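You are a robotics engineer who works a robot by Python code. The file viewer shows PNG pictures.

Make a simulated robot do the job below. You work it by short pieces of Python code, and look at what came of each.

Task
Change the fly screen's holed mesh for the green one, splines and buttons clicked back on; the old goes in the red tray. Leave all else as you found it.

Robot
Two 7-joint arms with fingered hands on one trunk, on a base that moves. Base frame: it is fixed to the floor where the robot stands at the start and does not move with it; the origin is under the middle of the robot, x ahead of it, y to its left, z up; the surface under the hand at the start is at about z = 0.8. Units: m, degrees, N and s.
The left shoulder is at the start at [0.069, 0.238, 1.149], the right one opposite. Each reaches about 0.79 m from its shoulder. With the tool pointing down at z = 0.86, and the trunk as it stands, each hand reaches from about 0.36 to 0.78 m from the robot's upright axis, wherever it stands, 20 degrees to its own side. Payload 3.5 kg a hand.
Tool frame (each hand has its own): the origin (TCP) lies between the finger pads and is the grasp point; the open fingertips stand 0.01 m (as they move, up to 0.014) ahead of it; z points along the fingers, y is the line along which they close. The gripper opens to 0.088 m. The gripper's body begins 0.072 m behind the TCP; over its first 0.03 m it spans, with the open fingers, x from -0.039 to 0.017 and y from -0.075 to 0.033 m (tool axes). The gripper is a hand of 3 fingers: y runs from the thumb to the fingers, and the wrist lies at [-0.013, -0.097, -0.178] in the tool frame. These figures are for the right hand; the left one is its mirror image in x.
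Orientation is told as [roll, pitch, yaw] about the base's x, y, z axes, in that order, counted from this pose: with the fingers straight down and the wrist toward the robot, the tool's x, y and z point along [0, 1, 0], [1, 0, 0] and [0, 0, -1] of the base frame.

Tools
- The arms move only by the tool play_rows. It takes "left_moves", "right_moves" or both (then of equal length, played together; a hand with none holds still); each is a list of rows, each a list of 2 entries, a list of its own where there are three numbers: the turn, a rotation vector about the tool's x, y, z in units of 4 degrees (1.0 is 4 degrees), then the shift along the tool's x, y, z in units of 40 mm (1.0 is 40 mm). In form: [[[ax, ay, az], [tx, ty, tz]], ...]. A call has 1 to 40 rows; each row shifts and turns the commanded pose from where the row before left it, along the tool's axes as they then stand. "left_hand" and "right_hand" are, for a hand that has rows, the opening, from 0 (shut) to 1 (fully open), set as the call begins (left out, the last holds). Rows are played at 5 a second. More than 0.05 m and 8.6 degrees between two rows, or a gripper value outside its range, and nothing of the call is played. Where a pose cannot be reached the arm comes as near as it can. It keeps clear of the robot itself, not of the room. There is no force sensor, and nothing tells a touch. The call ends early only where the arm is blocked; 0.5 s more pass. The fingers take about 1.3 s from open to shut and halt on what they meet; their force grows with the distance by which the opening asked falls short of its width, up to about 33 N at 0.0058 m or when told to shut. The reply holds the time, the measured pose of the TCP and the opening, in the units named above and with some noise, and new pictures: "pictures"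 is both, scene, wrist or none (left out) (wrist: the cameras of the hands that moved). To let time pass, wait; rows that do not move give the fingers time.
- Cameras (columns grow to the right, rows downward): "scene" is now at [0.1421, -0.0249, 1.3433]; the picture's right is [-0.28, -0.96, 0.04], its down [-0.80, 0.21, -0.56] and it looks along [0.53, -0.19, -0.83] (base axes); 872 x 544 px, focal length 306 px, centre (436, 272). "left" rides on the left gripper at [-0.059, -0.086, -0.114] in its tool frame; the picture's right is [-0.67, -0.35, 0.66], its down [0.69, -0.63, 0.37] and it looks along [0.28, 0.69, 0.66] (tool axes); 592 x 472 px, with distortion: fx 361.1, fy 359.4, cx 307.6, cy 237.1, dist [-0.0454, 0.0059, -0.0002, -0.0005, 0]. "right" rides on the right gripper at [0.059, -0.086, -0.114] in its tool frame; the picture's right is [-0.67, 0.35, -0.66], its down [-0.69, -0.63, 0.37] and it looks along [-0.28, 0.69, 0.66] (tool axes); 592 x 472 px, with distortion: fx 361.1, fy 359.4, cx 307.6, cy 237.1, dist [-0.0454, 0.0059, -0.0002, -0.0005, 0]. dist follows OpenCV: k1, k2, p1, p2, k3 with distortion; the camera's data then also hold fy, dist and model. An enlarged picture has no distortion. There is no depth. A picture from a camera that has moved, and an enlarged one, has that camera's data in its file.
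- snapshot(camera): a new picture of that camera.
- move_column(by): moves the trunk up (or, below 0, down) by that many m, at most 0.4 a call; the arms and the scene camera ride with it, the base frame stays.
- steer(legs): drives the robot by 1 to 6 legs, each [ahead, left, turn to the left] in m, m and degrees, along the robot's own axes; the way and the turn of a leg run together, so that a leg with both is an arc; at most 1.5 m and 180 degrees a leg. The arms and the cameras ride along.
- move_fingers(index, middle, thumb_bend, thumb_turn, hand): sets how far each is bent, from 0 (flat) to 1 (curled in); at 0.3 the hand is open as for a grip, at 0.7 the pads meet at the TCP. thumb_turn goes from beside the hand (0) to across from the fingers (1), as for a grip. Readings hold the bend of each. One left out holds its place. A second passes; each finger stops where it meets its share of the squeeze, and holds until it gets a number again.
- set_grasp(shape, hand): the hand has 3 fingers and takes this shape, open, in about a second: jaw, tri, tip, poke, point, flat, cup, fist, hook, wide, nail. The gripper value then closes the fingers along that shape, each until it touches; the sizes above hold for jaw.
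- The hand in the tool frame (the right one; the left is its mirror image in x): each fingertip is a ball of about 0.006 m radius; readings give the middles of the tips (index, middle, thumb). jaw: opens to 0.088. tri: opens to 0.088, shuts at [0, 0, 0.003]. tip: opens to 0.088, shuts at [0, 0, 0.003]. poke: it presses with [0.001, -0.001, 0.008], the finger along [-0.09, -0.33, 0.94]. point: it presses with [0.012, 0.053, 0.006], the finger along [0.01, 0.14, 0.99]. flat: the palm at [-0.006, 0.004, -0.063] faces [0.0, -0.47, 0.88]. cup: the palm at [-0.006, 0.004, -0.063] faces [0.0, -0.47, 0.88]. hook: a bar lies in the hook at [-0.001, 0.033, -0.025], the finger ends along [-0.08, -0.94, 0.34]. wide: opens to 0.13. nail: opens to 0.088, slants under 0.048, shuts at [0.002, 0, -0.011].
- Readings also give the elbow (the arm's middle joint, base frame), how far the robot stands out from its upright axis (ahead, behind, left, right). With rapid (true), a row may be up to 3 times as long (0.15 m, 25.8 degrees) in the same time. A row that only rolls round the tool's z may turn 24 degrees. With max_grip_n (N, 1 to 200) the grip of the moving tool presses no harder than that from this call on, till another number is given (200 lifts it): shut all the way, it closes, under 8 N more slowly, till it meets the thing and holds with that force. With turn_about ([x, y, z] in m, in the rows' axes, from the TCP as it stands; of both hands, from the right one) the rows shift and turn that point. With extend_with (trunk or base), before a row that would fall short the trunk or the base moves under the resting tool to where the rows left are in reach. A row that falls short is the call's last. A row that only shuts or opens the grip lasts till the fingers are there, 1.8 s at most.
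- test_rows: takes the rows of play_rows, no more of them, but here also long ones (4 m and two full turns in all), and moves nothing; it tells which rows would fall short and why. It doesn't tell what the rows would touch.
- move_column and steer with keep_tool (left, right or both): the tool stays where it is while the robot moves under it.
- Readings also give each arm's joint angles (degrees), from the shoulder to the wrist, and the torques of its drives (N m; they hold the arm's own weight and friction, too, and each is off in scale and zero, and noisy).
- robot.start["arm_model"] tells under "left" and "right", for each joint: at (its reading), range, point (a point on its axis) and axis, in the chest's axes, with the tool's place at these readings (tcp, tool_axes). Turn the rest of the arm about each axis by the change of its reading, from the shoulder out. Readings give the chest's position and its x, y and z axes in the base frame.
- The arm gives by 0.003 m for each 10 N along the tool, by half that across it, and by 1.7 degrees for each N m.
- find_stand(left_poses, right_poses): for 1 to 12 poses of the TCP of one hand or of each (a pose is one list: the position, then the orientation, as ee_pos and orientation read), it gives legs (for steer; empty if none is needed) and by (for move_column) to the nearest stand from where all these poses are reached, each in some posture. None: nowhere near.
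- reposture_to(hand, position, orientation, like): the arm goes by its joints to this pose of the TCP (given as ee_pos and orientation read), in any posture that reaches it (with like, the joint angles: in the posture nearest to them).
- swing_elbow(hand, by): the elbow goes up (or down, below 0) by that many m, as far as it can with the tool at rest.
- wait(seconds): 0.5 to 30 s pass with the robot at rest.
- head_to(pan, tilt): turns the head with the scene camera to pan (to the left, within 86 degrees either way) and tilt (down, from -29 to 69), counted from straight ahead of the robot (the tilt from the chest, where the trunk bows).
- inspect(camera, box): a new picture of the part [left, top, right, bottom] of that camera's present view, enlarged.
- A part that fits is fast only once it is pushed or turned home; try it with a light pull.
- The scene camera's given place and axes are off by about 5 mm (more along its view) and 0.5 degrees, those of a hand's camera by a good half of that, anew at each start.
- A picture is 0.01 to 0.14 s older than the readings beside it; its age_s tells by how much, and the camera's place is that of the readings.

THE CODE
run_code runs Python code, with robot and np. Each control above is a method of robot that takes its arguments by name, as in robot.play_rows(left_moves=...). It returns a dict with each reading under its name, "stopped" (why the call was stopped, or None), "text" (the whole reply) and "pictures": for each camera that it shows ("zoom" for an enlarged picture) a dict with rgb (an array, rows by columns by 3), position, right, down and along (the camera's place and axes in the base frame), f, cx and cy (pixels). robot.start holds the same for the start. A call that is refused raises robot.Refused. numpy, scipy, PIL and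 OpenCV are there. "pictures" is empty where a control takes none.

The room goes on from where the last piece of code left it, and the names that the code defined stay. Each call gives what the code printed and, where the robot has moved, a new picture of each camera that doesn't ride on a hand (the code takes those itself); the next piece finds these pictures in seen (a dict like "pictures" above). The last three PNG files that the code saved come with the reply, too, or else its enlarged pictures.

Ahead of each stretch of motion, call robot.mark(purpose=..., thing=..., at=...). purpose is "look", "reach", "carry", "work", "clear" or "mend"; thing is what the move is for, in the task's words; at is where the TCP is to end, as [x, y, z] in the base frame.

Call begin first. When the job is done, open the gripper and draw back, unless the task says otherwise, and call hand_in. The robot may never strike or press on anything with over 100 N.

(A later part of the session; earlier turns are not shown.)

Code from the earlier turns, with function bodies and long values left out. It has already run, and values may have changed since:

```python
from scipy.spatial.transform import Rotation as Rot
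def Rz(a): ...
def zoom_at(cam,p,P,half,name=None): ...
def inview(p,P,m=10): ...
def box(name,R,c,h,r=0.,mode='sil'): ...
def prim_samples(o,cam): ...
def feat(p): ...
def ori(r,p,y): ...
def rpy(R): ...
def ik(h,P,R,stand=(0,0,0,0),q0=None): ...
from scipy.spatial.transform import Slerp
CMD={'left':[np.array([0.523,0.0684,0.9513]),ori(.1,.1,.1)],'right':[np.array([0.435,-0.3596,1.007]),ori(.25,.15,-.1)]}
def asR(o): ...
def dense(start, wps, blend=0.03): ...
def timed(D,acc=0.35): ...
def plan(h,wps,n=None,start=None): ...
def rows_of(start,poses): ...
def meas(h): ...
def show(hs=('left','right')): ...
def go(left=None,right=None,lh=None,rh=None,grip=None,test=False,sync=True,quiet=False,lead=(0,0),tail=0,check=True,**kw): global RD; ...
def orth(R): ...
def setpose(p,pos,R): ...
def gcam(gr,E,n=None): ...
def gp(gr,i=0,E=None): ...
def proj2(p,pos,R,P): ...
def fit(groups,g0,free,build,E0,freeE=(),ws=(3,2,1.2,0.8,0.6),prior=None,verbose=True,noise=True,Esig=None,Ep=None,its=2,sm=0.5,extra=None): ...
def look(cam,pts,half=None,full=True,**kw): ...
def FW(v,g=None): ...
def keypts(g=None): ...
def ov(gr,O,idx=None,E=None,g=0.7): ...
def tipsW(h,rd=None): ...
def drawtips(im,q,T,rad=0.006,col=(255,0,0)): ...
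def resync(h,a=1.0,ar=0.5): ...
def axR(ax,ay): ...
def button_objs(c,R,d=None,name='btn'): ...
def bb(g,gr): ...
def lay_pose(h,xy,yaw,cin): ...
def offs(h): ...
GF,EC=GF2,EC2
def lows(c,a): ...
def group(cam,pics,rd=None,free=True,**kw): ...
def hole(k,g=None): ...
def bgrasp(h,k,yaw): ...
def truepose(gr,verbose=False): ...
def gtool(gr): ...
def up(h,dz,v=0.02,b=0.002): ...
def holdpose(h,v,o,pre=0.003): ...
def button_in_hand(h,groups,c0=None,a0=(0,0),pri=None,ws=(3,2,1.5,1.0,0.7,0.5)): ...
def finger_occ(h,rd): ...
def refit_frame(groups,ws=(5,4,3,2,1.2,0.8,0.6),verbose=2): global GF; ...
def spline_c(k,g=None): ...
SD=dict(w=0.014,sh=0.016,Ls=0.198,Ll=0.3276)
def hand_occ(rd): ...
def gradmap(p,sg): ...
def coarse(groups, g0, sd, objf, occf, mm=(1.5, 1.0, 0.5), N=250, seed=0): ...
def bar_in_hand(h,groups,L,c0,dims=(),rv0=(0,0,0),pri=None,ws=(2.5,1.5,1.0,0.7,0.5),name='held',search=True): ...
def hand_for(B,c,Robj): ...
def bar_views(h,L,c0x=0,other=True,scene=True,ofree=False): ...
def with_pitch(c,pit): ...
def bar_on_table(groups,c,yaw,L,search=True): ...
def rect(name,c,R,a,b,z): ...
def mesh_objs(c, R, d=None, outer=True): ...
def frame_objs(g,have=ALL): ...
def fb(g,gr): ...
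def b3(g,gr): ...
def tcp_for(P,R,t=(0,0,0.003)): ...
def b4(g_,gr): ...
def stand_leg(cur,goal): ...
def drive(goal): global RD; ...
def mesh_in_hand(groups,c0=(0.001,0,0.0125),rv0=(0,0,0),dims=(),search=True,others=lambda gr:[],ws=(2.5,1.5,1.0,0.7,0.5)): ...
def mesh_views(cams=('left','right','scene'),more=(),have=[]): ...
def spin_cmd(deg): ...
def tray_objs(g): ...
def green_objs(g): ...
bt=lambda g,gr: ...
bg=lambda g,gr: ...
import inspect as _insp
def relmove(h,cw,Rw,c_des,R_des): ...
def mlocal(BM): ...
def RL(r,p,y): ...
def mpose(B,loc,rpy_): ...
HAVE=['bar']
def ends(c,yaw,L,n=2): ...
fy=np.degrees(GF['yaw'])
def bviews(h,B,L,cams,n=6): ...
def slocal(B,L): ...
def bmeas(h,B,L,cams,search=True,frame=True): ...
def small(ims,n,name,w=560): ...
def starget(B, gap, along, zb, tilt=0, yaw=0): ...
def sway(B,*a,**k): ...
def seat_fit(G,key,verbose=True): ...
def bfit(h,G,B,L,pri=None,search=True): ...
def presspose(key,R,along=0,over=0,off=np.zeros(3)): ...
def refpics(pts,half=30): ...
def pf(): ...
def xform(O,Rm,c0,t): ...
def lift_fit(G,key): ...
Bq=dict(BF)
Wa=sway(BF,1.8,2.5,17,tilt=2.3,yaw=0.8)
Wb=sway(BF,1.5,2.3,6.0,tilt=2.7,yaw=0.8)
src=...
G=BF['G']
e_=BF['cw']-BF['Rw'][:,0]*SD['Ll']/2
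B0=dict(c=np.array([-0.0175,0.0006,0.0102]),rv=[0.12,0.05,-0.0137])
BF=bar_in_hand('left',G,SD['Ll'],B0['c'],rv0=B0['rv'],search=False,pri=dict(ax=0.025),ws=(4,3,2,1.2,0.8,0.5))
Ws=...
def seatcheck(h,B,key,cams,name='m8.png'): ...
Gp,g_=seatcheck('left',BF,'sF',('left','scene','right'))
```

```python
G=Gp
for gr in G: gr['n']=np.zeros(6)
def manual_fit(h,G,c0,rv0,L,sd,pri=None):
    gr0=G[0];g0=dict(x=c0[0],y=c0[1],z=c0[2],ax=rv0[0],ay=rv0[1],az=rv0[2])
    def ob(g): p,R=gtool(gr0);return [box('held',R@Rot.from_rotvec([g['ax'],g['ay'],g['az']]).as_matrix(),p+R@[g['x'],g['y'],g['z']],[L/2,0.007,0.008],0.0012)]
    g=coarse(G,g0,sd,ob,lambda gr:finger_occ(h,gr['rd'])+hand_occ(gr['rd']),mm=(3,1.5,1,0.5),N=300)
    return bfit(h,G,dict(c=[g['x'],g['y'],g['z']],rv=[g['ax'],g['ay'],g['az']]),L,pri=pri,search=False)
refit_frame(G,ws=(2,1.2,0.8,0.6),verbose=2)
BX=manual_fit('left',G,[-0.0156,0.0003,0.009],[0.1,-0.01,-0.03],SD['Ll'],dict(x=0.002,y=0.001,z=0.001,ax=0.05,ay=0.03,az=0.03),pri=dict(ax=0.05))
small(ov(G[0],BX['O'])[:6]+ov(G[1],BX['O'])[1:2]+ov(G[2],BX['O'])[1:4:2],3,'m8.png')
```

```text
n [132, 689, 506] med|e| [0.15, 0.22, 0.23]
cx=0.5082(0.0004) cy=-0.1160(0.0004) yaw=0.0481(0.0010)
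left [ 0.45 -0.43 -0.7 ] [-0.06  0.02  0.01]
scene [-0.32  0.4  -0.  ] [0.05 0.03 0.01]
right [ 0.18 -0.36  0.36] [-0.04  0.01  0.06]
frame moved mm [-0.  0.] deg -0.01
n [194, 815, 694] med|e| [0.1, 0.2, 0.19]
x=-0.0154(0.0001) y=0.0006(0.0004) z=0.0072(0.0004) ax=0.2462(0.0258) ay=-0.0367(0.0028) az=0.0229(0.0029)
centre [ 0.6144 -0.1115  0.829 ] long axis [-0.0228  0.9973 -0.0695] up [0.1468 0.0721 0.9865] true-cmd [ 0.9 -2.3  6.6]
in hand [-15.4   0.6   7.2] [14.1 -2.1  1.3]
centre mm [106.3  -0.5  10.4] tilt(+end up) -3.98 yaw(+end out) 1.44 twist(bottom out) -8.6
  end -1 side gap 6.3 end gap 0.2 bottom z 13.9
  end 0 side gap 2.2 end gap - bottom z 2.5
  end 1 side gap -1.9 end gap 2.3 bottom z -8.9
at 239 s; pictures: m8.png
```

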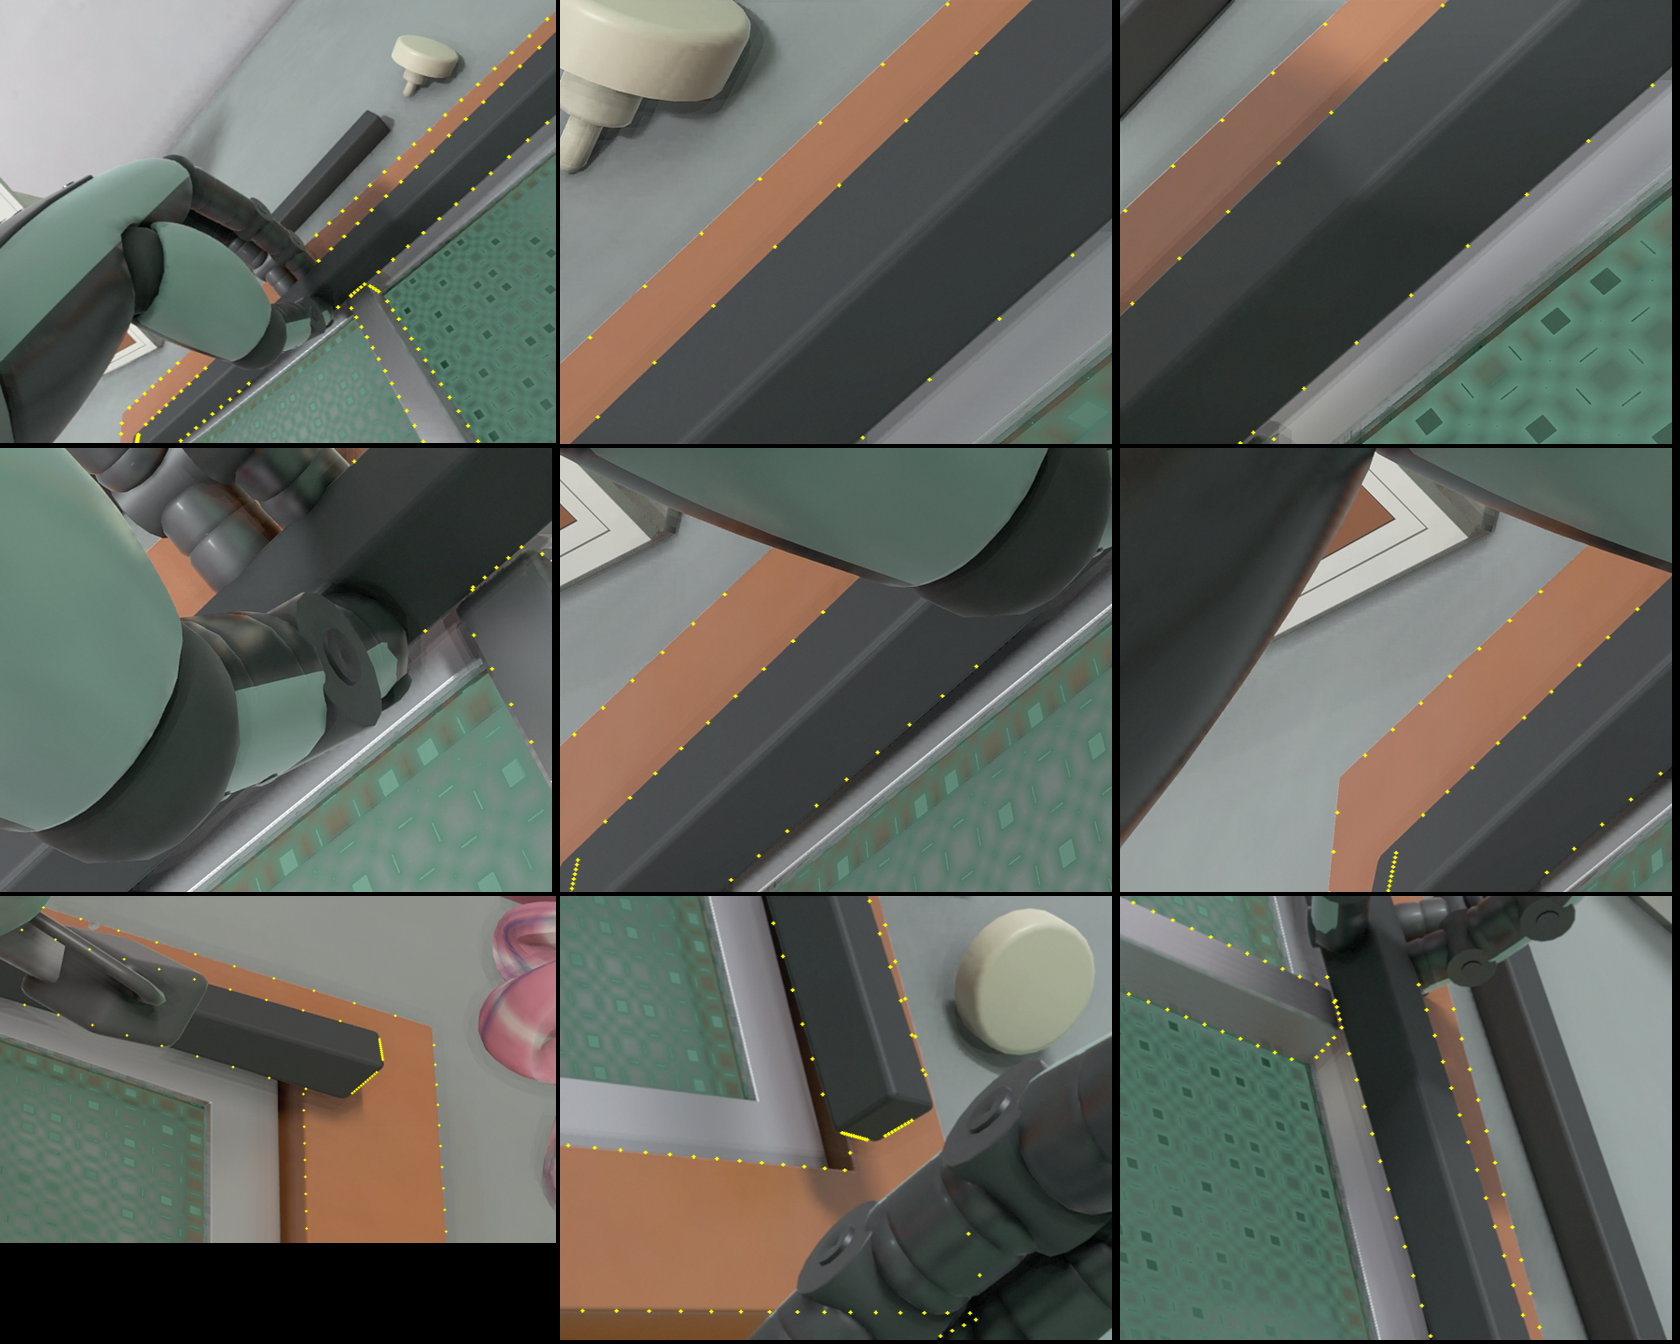

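View /workdir/runs/start0/m8.png

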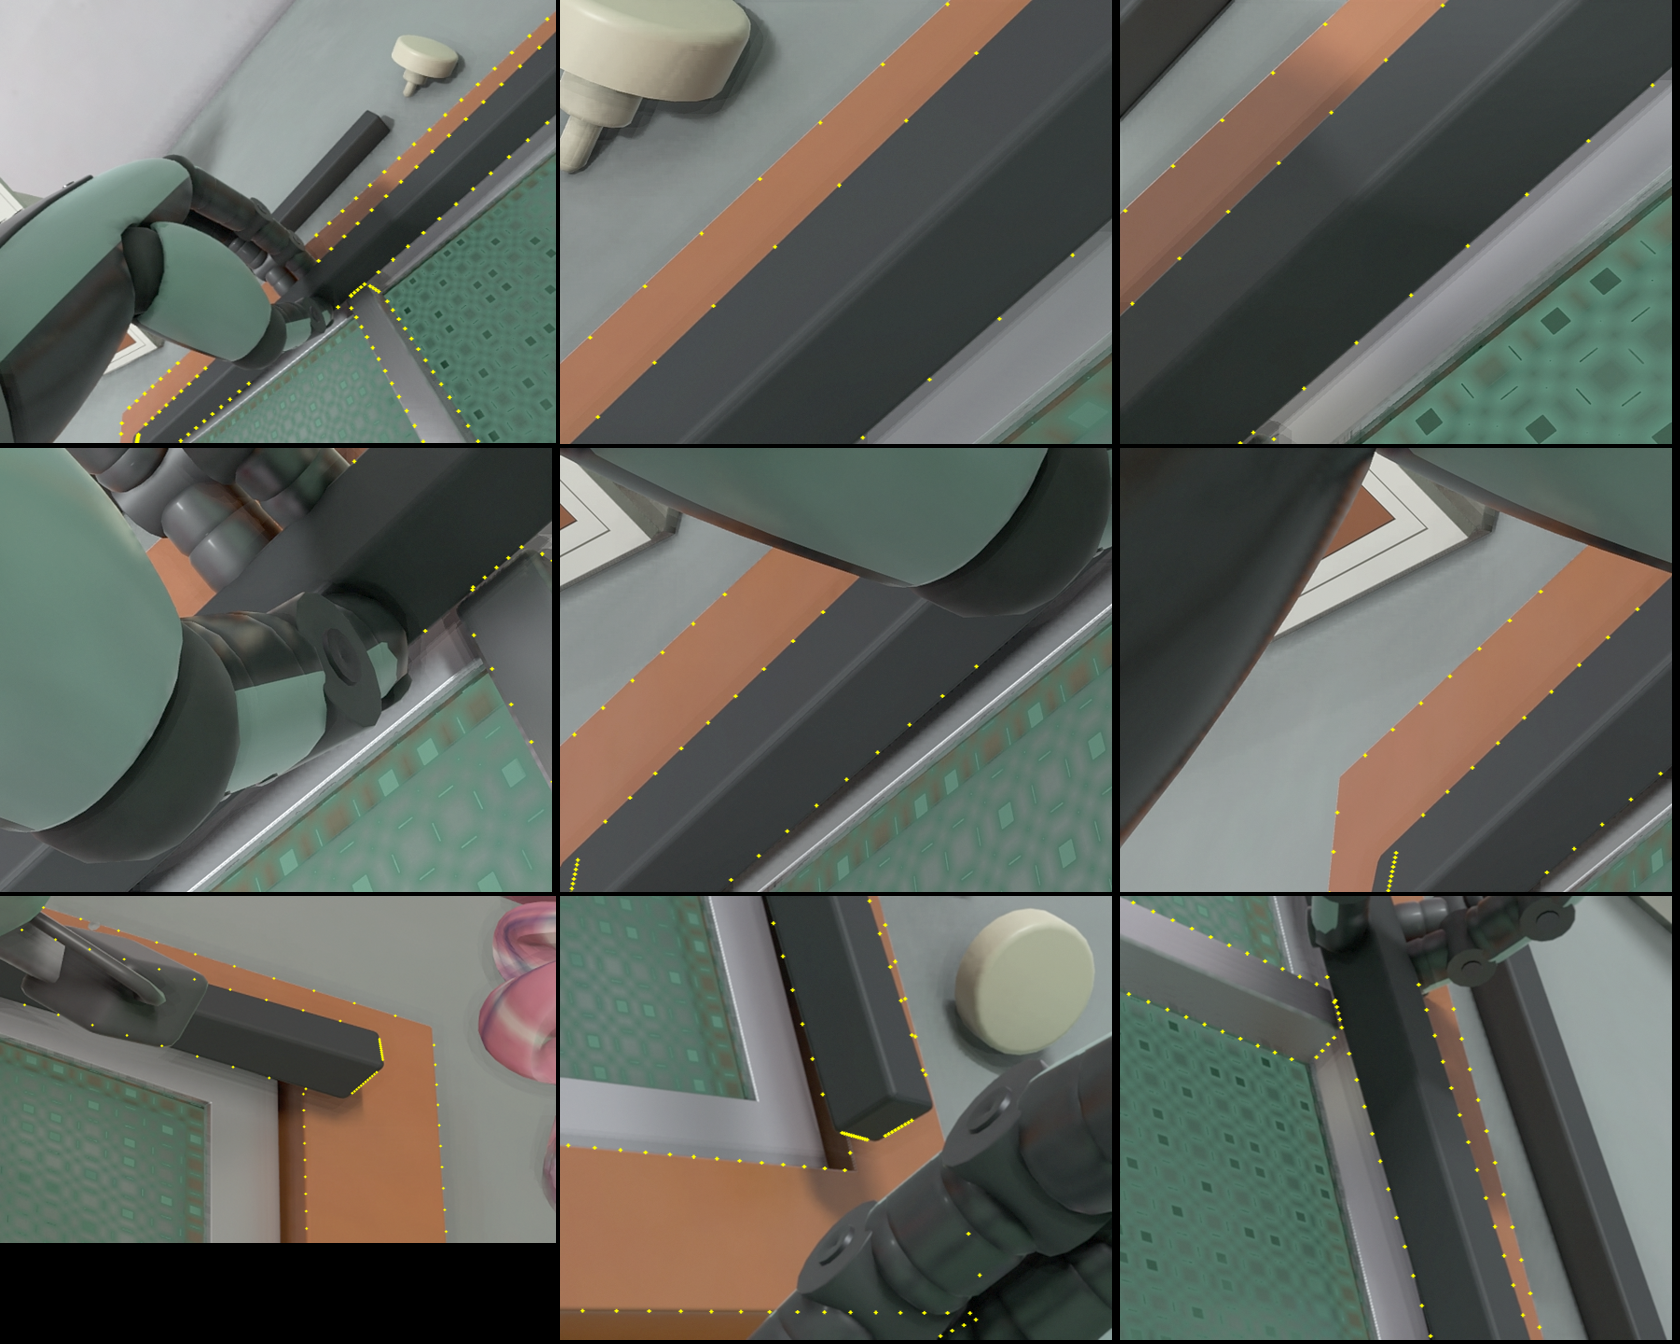

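```python
robot.mark(purpose='mend',thing='far long spline',at=[0.613,-0.094,0.829])
OFF=np.array([0.0012,-0.0024,0.0005])
Bf=dict(BX);Bf['cmd']=[BX['tool'][0]-OFF,BX['cmd'][1]]
W=sway(Bf,0.7,0.2,5.3,tilt=-3.8,yaw=0.3)
Rm=Slerp([0,1],Rot.from_matrix([CMD['left'][1],W[1]]))(0.7).as_matrix()
print(W[0],rpy(W[1]),rpy(Rm))
go(left=[(CMD['left'][0]+[0,0,0.007],CMD['left'][1],0.025,0.001),(W[0]+[0.0003,0,0],Rm,0.01)])
def bmeas2(h,B,L,cams,pri=dict(ax=0.05),sd=dict(x=0.001,y=0.001,z=0.001,ax=0.04,ay=0.025,az=0.025),name='m8.png'):
    G=bviews(h,B,L,cams);p,R=meas(h);c=p+R@B['c'];a=(R@B['R'])[:,0]
    for gr in G:
        for s in(1,-1):
            e=c+s*a*L/2
            if inview(gp(gr),e): z=zoom_at(gr['cam'],gp(gr),e,30 if gr['cam']=='scene' else 45);feat(z);gr['pics'].append(z)
    refit_frame(G,ws=(2,1.2,0.8,0.6),verbose=False)
    Bn=manual_fit(h,G,B['c'],B['rv'],L,sd,pri=pri);ims=[]
    for gr in G: o=ov(gr,Bn['O']);ims+=[o[min(3,len(o)-1)],o[max(-2,-len(o))],o[-1]]
    small(ims,3,name);return Bn
Bq=dict(BX);Bq['c']=BX['c']+[0,0,0.001];Bq['rv']=[0.2,-0.02,0.01]
BF=bmeas2('left',Bq,SD['Ll'],('left','scene','right'))
```

```text
[ 0.61   -0.0923  0.8376] [ -1.572  -14.0398   4.04  ] [ -1.5434 -11.4846   3.5172]
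t 243.5 rows 18
left pos [ 0.6114 -0.0934  0.8383] rpy [-2.1, -11.5, 3.7] err mm [ 1.1 -1.1  0.7] deg [-0.5 -0.   0.1] w 0.0096 
   q [70.0, 1.6, -57.6, 58.6, 31.4, -84.7, 100.0] elb [0.3275, 0.162, 1.0071] 
   tq [14.33, 0.7, 4.83, 1.17, -0.49, -0.11, 0.19] tips [[-0.0048, 0.0102, 0.0029], [0.0091, 0.0097, 0.003], [0.0002, -0.0119, 0.002]]
frame moved mm [ 0.1 -0.2] deg 0.03
n [196, 829, 725] med|e| [0.11, 0.18, 0.17]
x=-0.0157(0.0001) y=0.0005(0.0004) z=0.0109(0.0006) ax=0.1096(0.0251) ay=0.0380(0.0038) az=-0.0182(0.0028)
centre [ 0.6149 -0.1093  0.8277] long axis [-0.0808  0.9967  0.0005] up [-0.0916 -0.008   0.9958] true-cmd [ 1.  -1.1  0.1]
in hand [-15.7   0.5  10.9] [ 6.3  2.2 -1. ]
centre mm [106.9   1.8   9.1] tilt(+end up) 0.03 yaw(+end out) -1.85 twist(bottom out) 5.3
  end -1 side gap -5.6 end gap 2.7 bottom z 1.0
  end 0 side gap -0.3 end gap - bottom z 1.1
  end 1 side gap 5.0 end gap -1.0 bottom z 1.2
at 243 s; pictures: scene, m8.png
```

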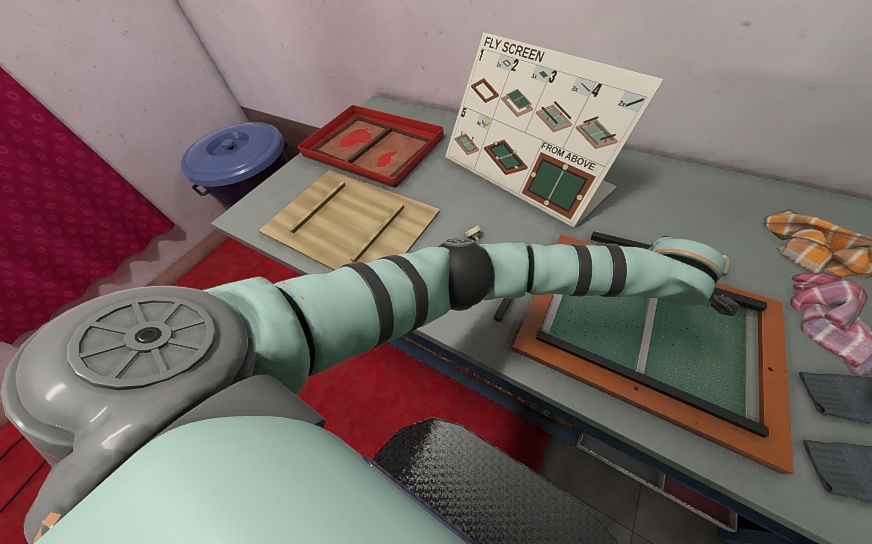

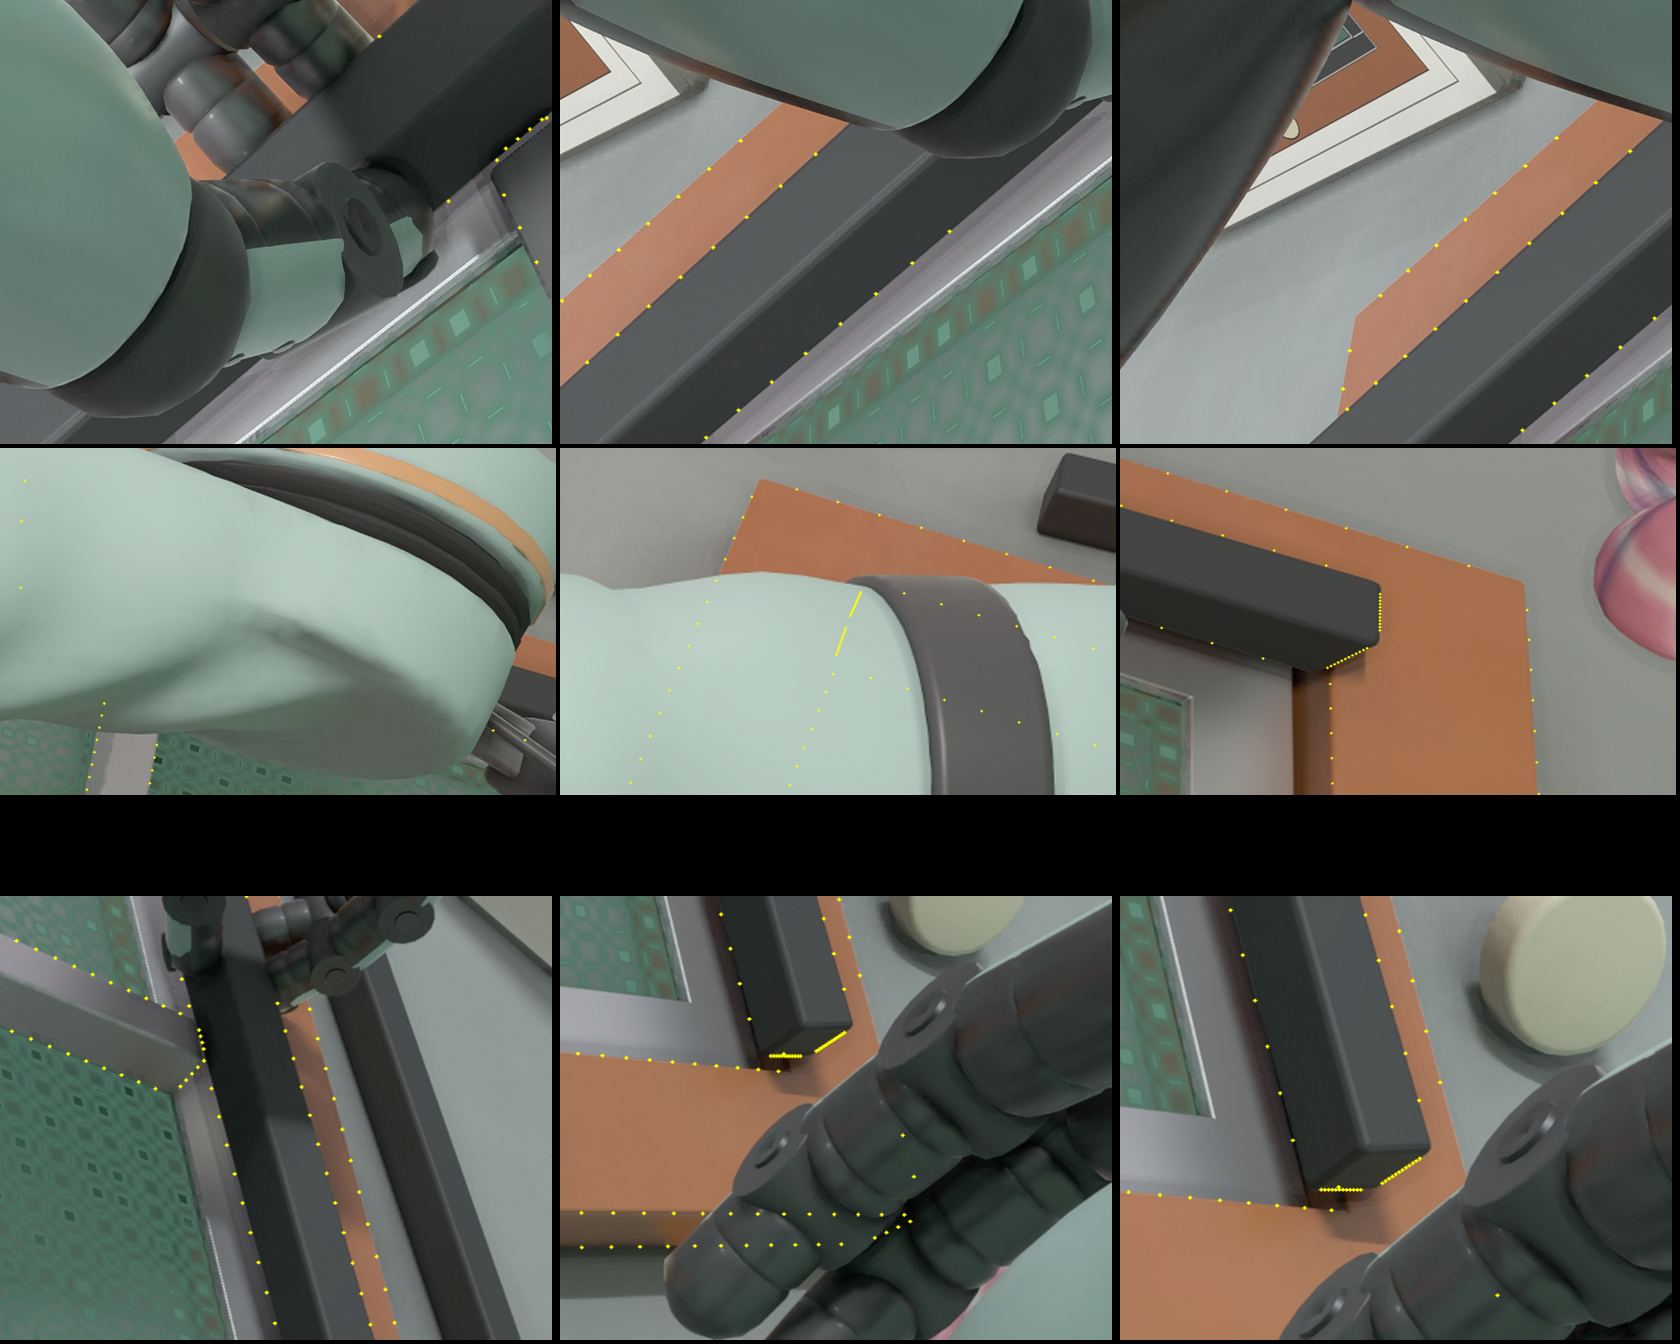

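```python
def sway(B,gap,along,zb,tilt=0,yaw=0,twist=0):
    c,R=starget(B,gap,along,zb,tilt,yaw)
    if twist:
        Rf=Rz(GF['yaw']);cl=Rf.T@(c-FW([0,0,0]));out=Rf@(np.array([np.sign(cl[0]),0,0]) if abs((Rf.T@R)[1,0])>0.7 else np.array([0,np.sign(cl[1]),0]))
        ax=np.cross(R[:,2],out);ax/=np.linalg.norm(ax);Rt=Rot.from_rotvec(ax*np.radians(twist)).as_matrix();q=c+0.008*R[:,2];R=Rt@R;c=q-0.008*R[:,2]
    dR=R@B['Rw'].T;p,Rh=B['cmd'];return c+dR@(p-B['cw']),dR@Rh
Wa=sway(BF,0.4,1.8,1.8,tilt=0,yaw=0.6,twist=2.5);Wb=sway(BF,0.5,1.6,1.3,tilt=1.7,yaw=0.6,twist=2)
go(left=[(*Wa,0.012,0.0002),(*Wb,0.012)])
BF=bmeas2('left',BF,SD['Ll'],('left','scene','right'),pri=dict(ax=0.03),sd=dict(x=0.001,y=0.0007,z=0.0007,ax=0.02,ay=0.015,az=0.015))
```

```text
t 246.6 rows 13
left pos [ 0.6125 -0.0941  0.8408] rpy [-0.2, -8.1, 1.0] err mm [ 1.2 -1.2  2.3] deg [-0.3  0.1  0.1] w 0.0096 
   q [71.7, 1.0, -56.3, 55.9, 35.8, -84.2, 94.2] elb [0.3298, 0.1605, 1.0167] 
   tq [13.56, 1.24, 4.98, 1.12, -0.41, 0.0, 0.22] tips [[-0.0048, 0.0102, 0.0029], [0.0103, 0.0103, 0.005], [-0.0007, -0.0123, 0.0021]]
frame moved mm [0.1 0.2] deg -0.01
n [166, 834, 707] med|e| [0.09, 0.19, 0.19]
x=-0.0152(0.0001) y=0.0005(0.0004) z=0.0120(0.0006) ax=0.1613(0.0249) ay=0.0432(0.0039) az=0.0017(0.0033)
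centre [ 0.6147 -0.1098  0.8273] long axis [-0.0186  0.9991  0.039 ] up [ 0.0206 -0.0386  0.999 ] true-cmd [ 0.9 -1.7  0.5]
in hand [-15.2   0.5  12. ] [9.2 2.5 0.1]
centre mm [106.5   1.1   8.7] tilt(+end up) 2.23 yaw(+end out) 1.7 twist(bottom out) -1.1
  end -1 side gap 5.8 end gap 2.4 bottom z -5.7
  end 0 side gap 0.9 end gap - bottom z 0.7
  end 1 side gap -3.9 end gap -0.4 bottom z 7.1
at 247 s; pictures: scene, m8.png
```

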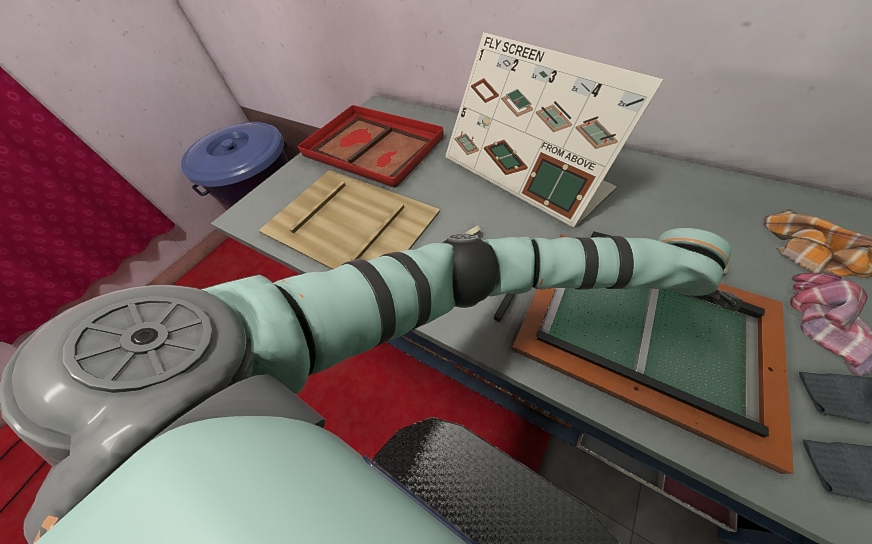

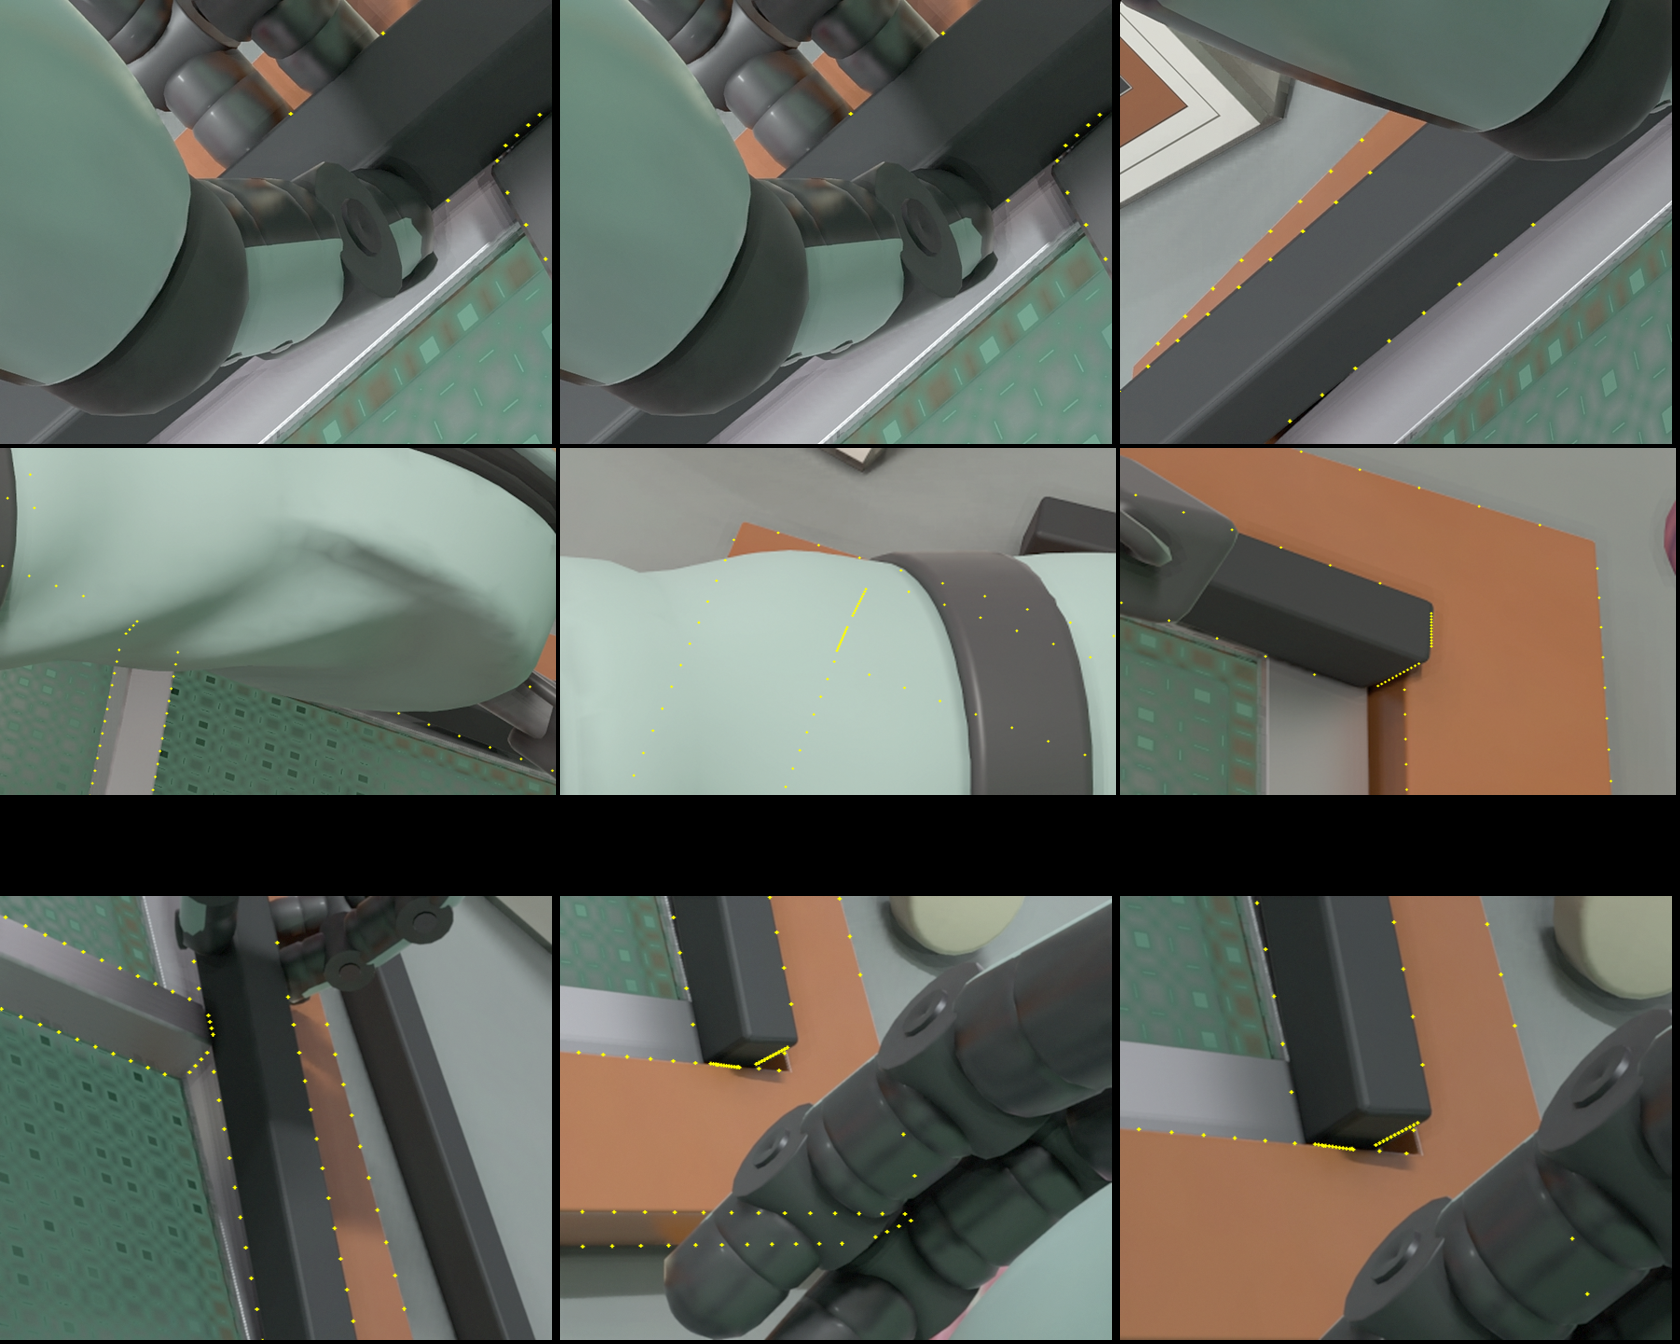

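```python
Ws=[(*sway(BF,0.6,-0.6,0.4,tilt=2.0,yaw=-0.45,twist=0.5),0.022,0.0003),(*sway(BF,0.5,-0.6,-3.2,tilt=0.8,yaw=-0.4,twist=0.5),0.02,0.0004),(*sway(BF,0.5,-0.2,-6.8,tilt=0,yaw=-0.2,twist=0),0.02)]
go(left=Ws)
Gp,g_=seatcheck('left',BF,'sF',('left','scene','right'))
```

```text
t 248.5 rows 7
left pos [ 0.6132 -0.0935  0.8318] rpy [-2.7, -9.4, 3.6] err mm [2.4 0.4 1.6] deg [-0.5 -0.1  0.4] w 0.0097 
   q [70.3, 0.8, -56.8, 56.2, 32.5, -82.7, 98.1] elb [0.3295, 0.1598, 1.0084] 
   tq [13.08, 0.61, 3.92, 1.67, -0.2, 0.01, 0.24] tips [[-0.0054, 0.0092, 0.0038], [0.009, 0.0115, 0.0039], [-0.0004, -0.0122, 0.0022]]
frame moved mm [-0.1  0.4] deg 0.04
sF off seat mm: along -0.5 side -0.0 up 0.8; ends up 1.0 0.7
true-cmd [ 1.4 -1.1  0.5] tcp over rim 12.2
at 248 s; pictures: scene, m8.png
```

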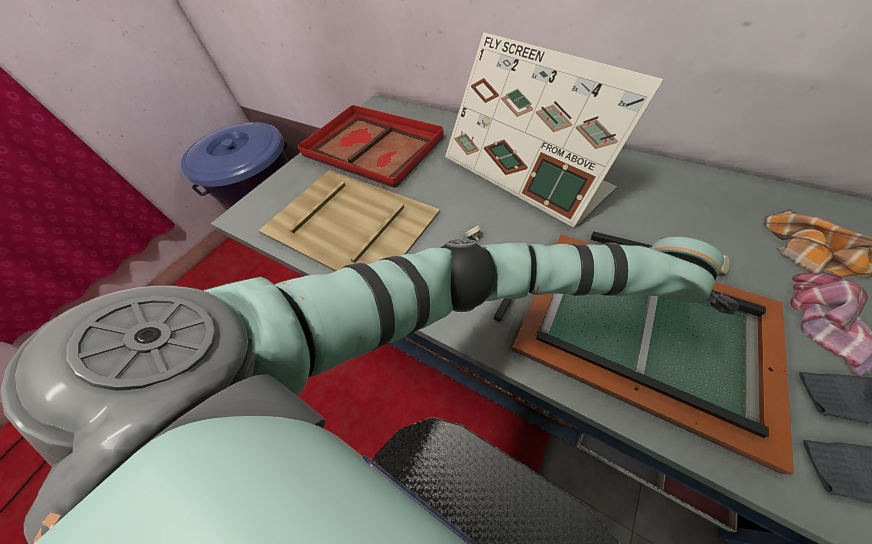

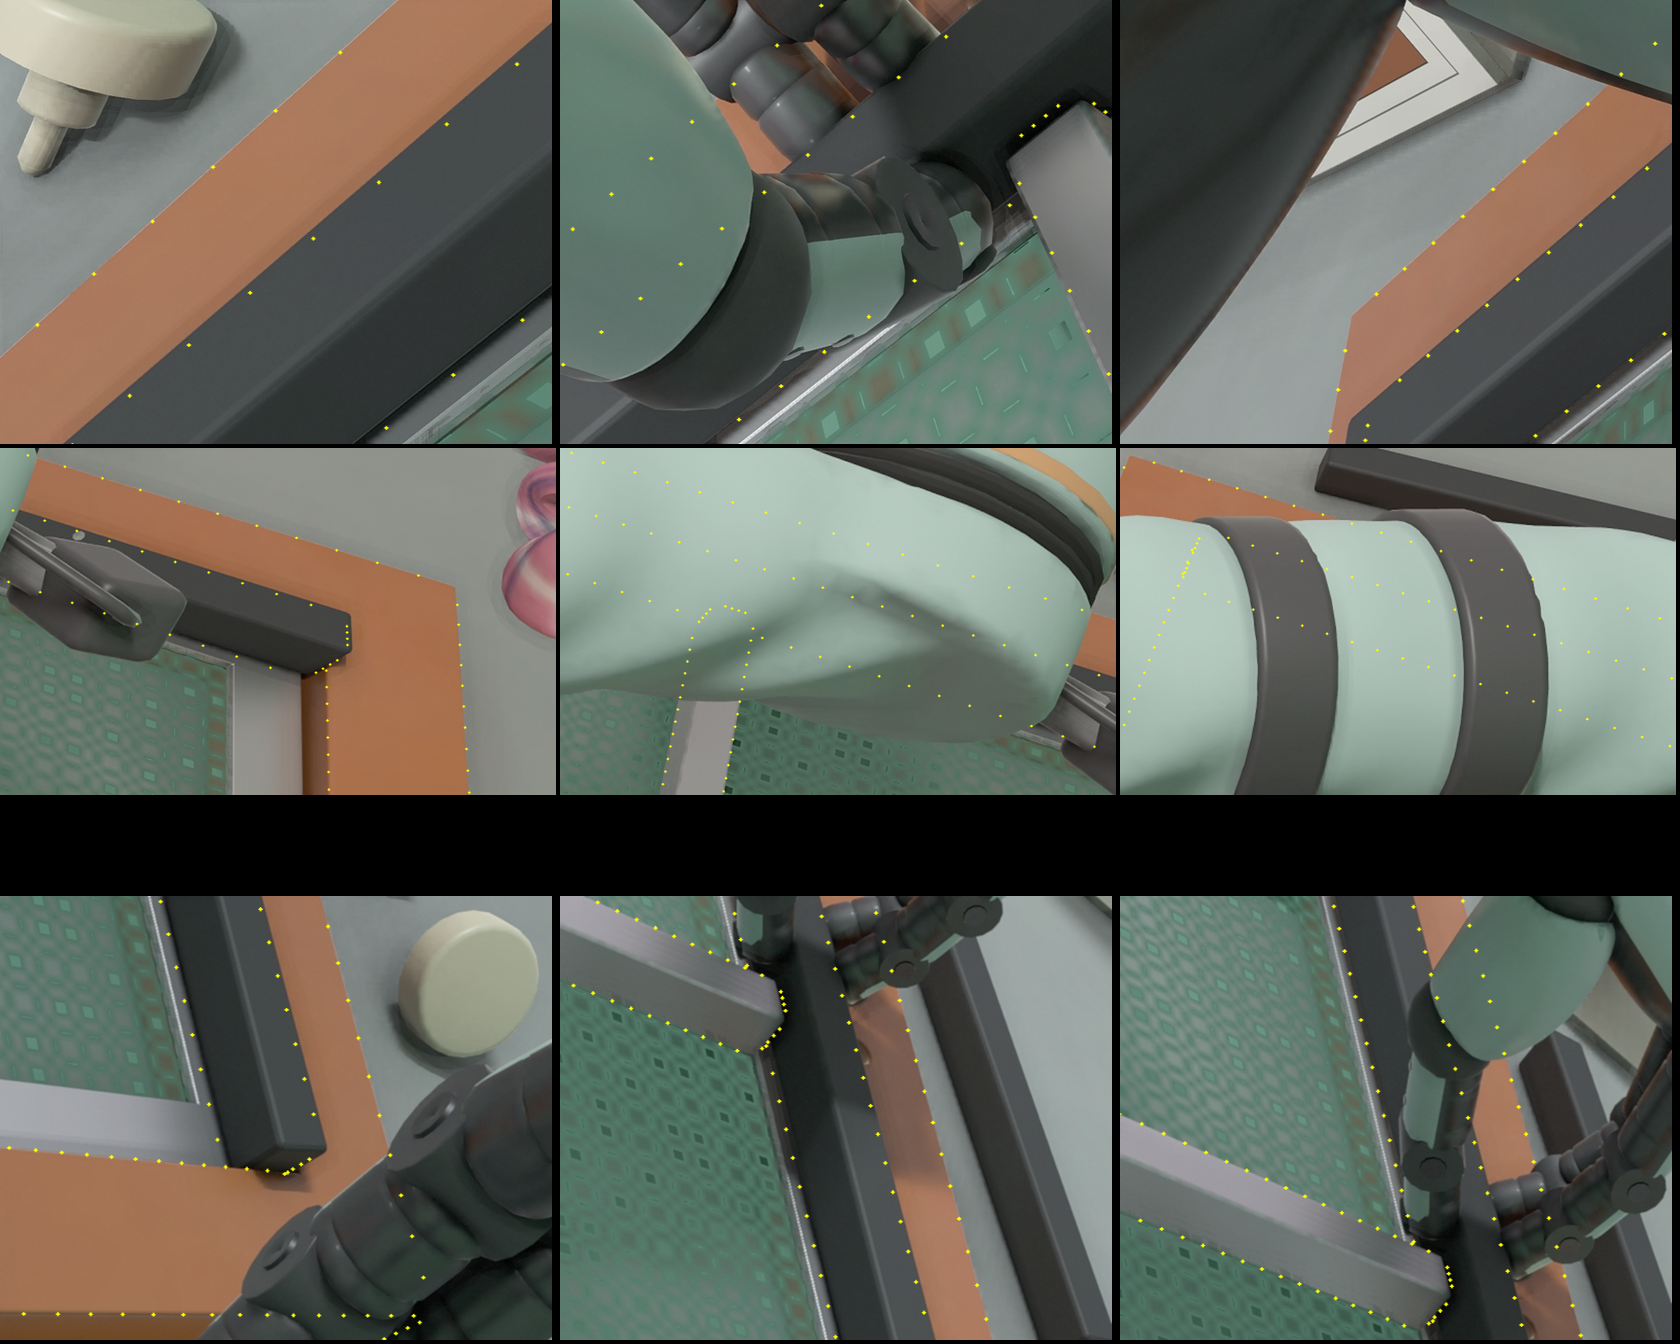

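```python
robot.mark(purpose='work',thing='far long spline',at=[float(v) for v in spline_c('sF')+[0,0,0.017]])
Pc,Rc=CMD['left'];offL=np.array([0.0012,-0.0012,0.0005]);RPF=ori(0,-4,fy)
go(left=[(Pc+[0,0,0.011],Rc,0.04,0.003),(presspose('sF',RPF,0.002,-0.005,offL),RPF,0.05)],lh=0.2,lead=(2,0))
Gp,g_=seatcheck('left',dict(c=np.array([0,0,0.022]),R=np.eye(3)),'sF',('left','scene','right'),'d.png')
go(left=[(presspose('sF',RPF,0.0,0.0,offL),RPF,0.015,0.001),(presspose('sF',RPF,0.0,0.0095,offL),RPF,0.015)],lh=0.02,lead=(2,0))
Gp,g_=seatcheck('left',dict(c=np.array([0,0,0.017]),R=np.eye(3)),'sF',('left','scene','right'))
```

```text
t 251.0 rows 7
left pos [ 0.6136 -0.1083  0.8424] rpy [-0.5, -4.4, 2.7] err mm [ 0.3 -1.1  0.8] deg [-0.5 -0.4 -0. ] w 0.0184 
   q [77.7, -2.2, -58.9, 46.5, 43.5, -82.0, 94.2] elb [0.3356, 0.1342, 1.0444] 
   tq [13.58, 2.11, 3.92, 1.08, -0.35, -0.08, 0.19] tips [[-0.0053, 0.0147, 0.004], [0.0087, 0.0148, 0.0029], [0.0006, -0.0149, 0.0018]]
frame moved mm [-0.3 -0.2] deg -0.03
sF off seat mm: along -0.3 side -0.1 up 0.5; ends up 1.2 -0.2
true-cmd [ 0.6 -1.9  0.3] tcp over rim 23.2
t 253.3 rows 8
left pos [ 0.615  -0.1107  0.8379] rpy [-0.3, -4.7, 2.9] err mm [ 1.8 -1.2 10.8] deg [-0.3 -0.7  0.2] w 0.0023 
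   q [82.9, -1.4, -71.4, 43.2, 52.5, -76.4, 97.7] elb [0.3401, 0.1285, 1.061] 
   tq [3.41, -0.57, 0.75, -1.78, 1.8, 0.62, 0.12] tips [[-0.0052, 0.0058, 0.0036], [0.0096, 0.0066, 0.0028], [-0.0003, -0.0069, 0.0031]]
frame moved mm [ 0.4 -0.3] deg -0.02
sF off seat mm: along -0.2 side -0.6 up -0.3; ends up 0.2 -0.7
true-cmd [ 1.7 -1.1 10.1] tcp over rim 18.6
at 253 s; pictures: scene, d.png, m8.png
```

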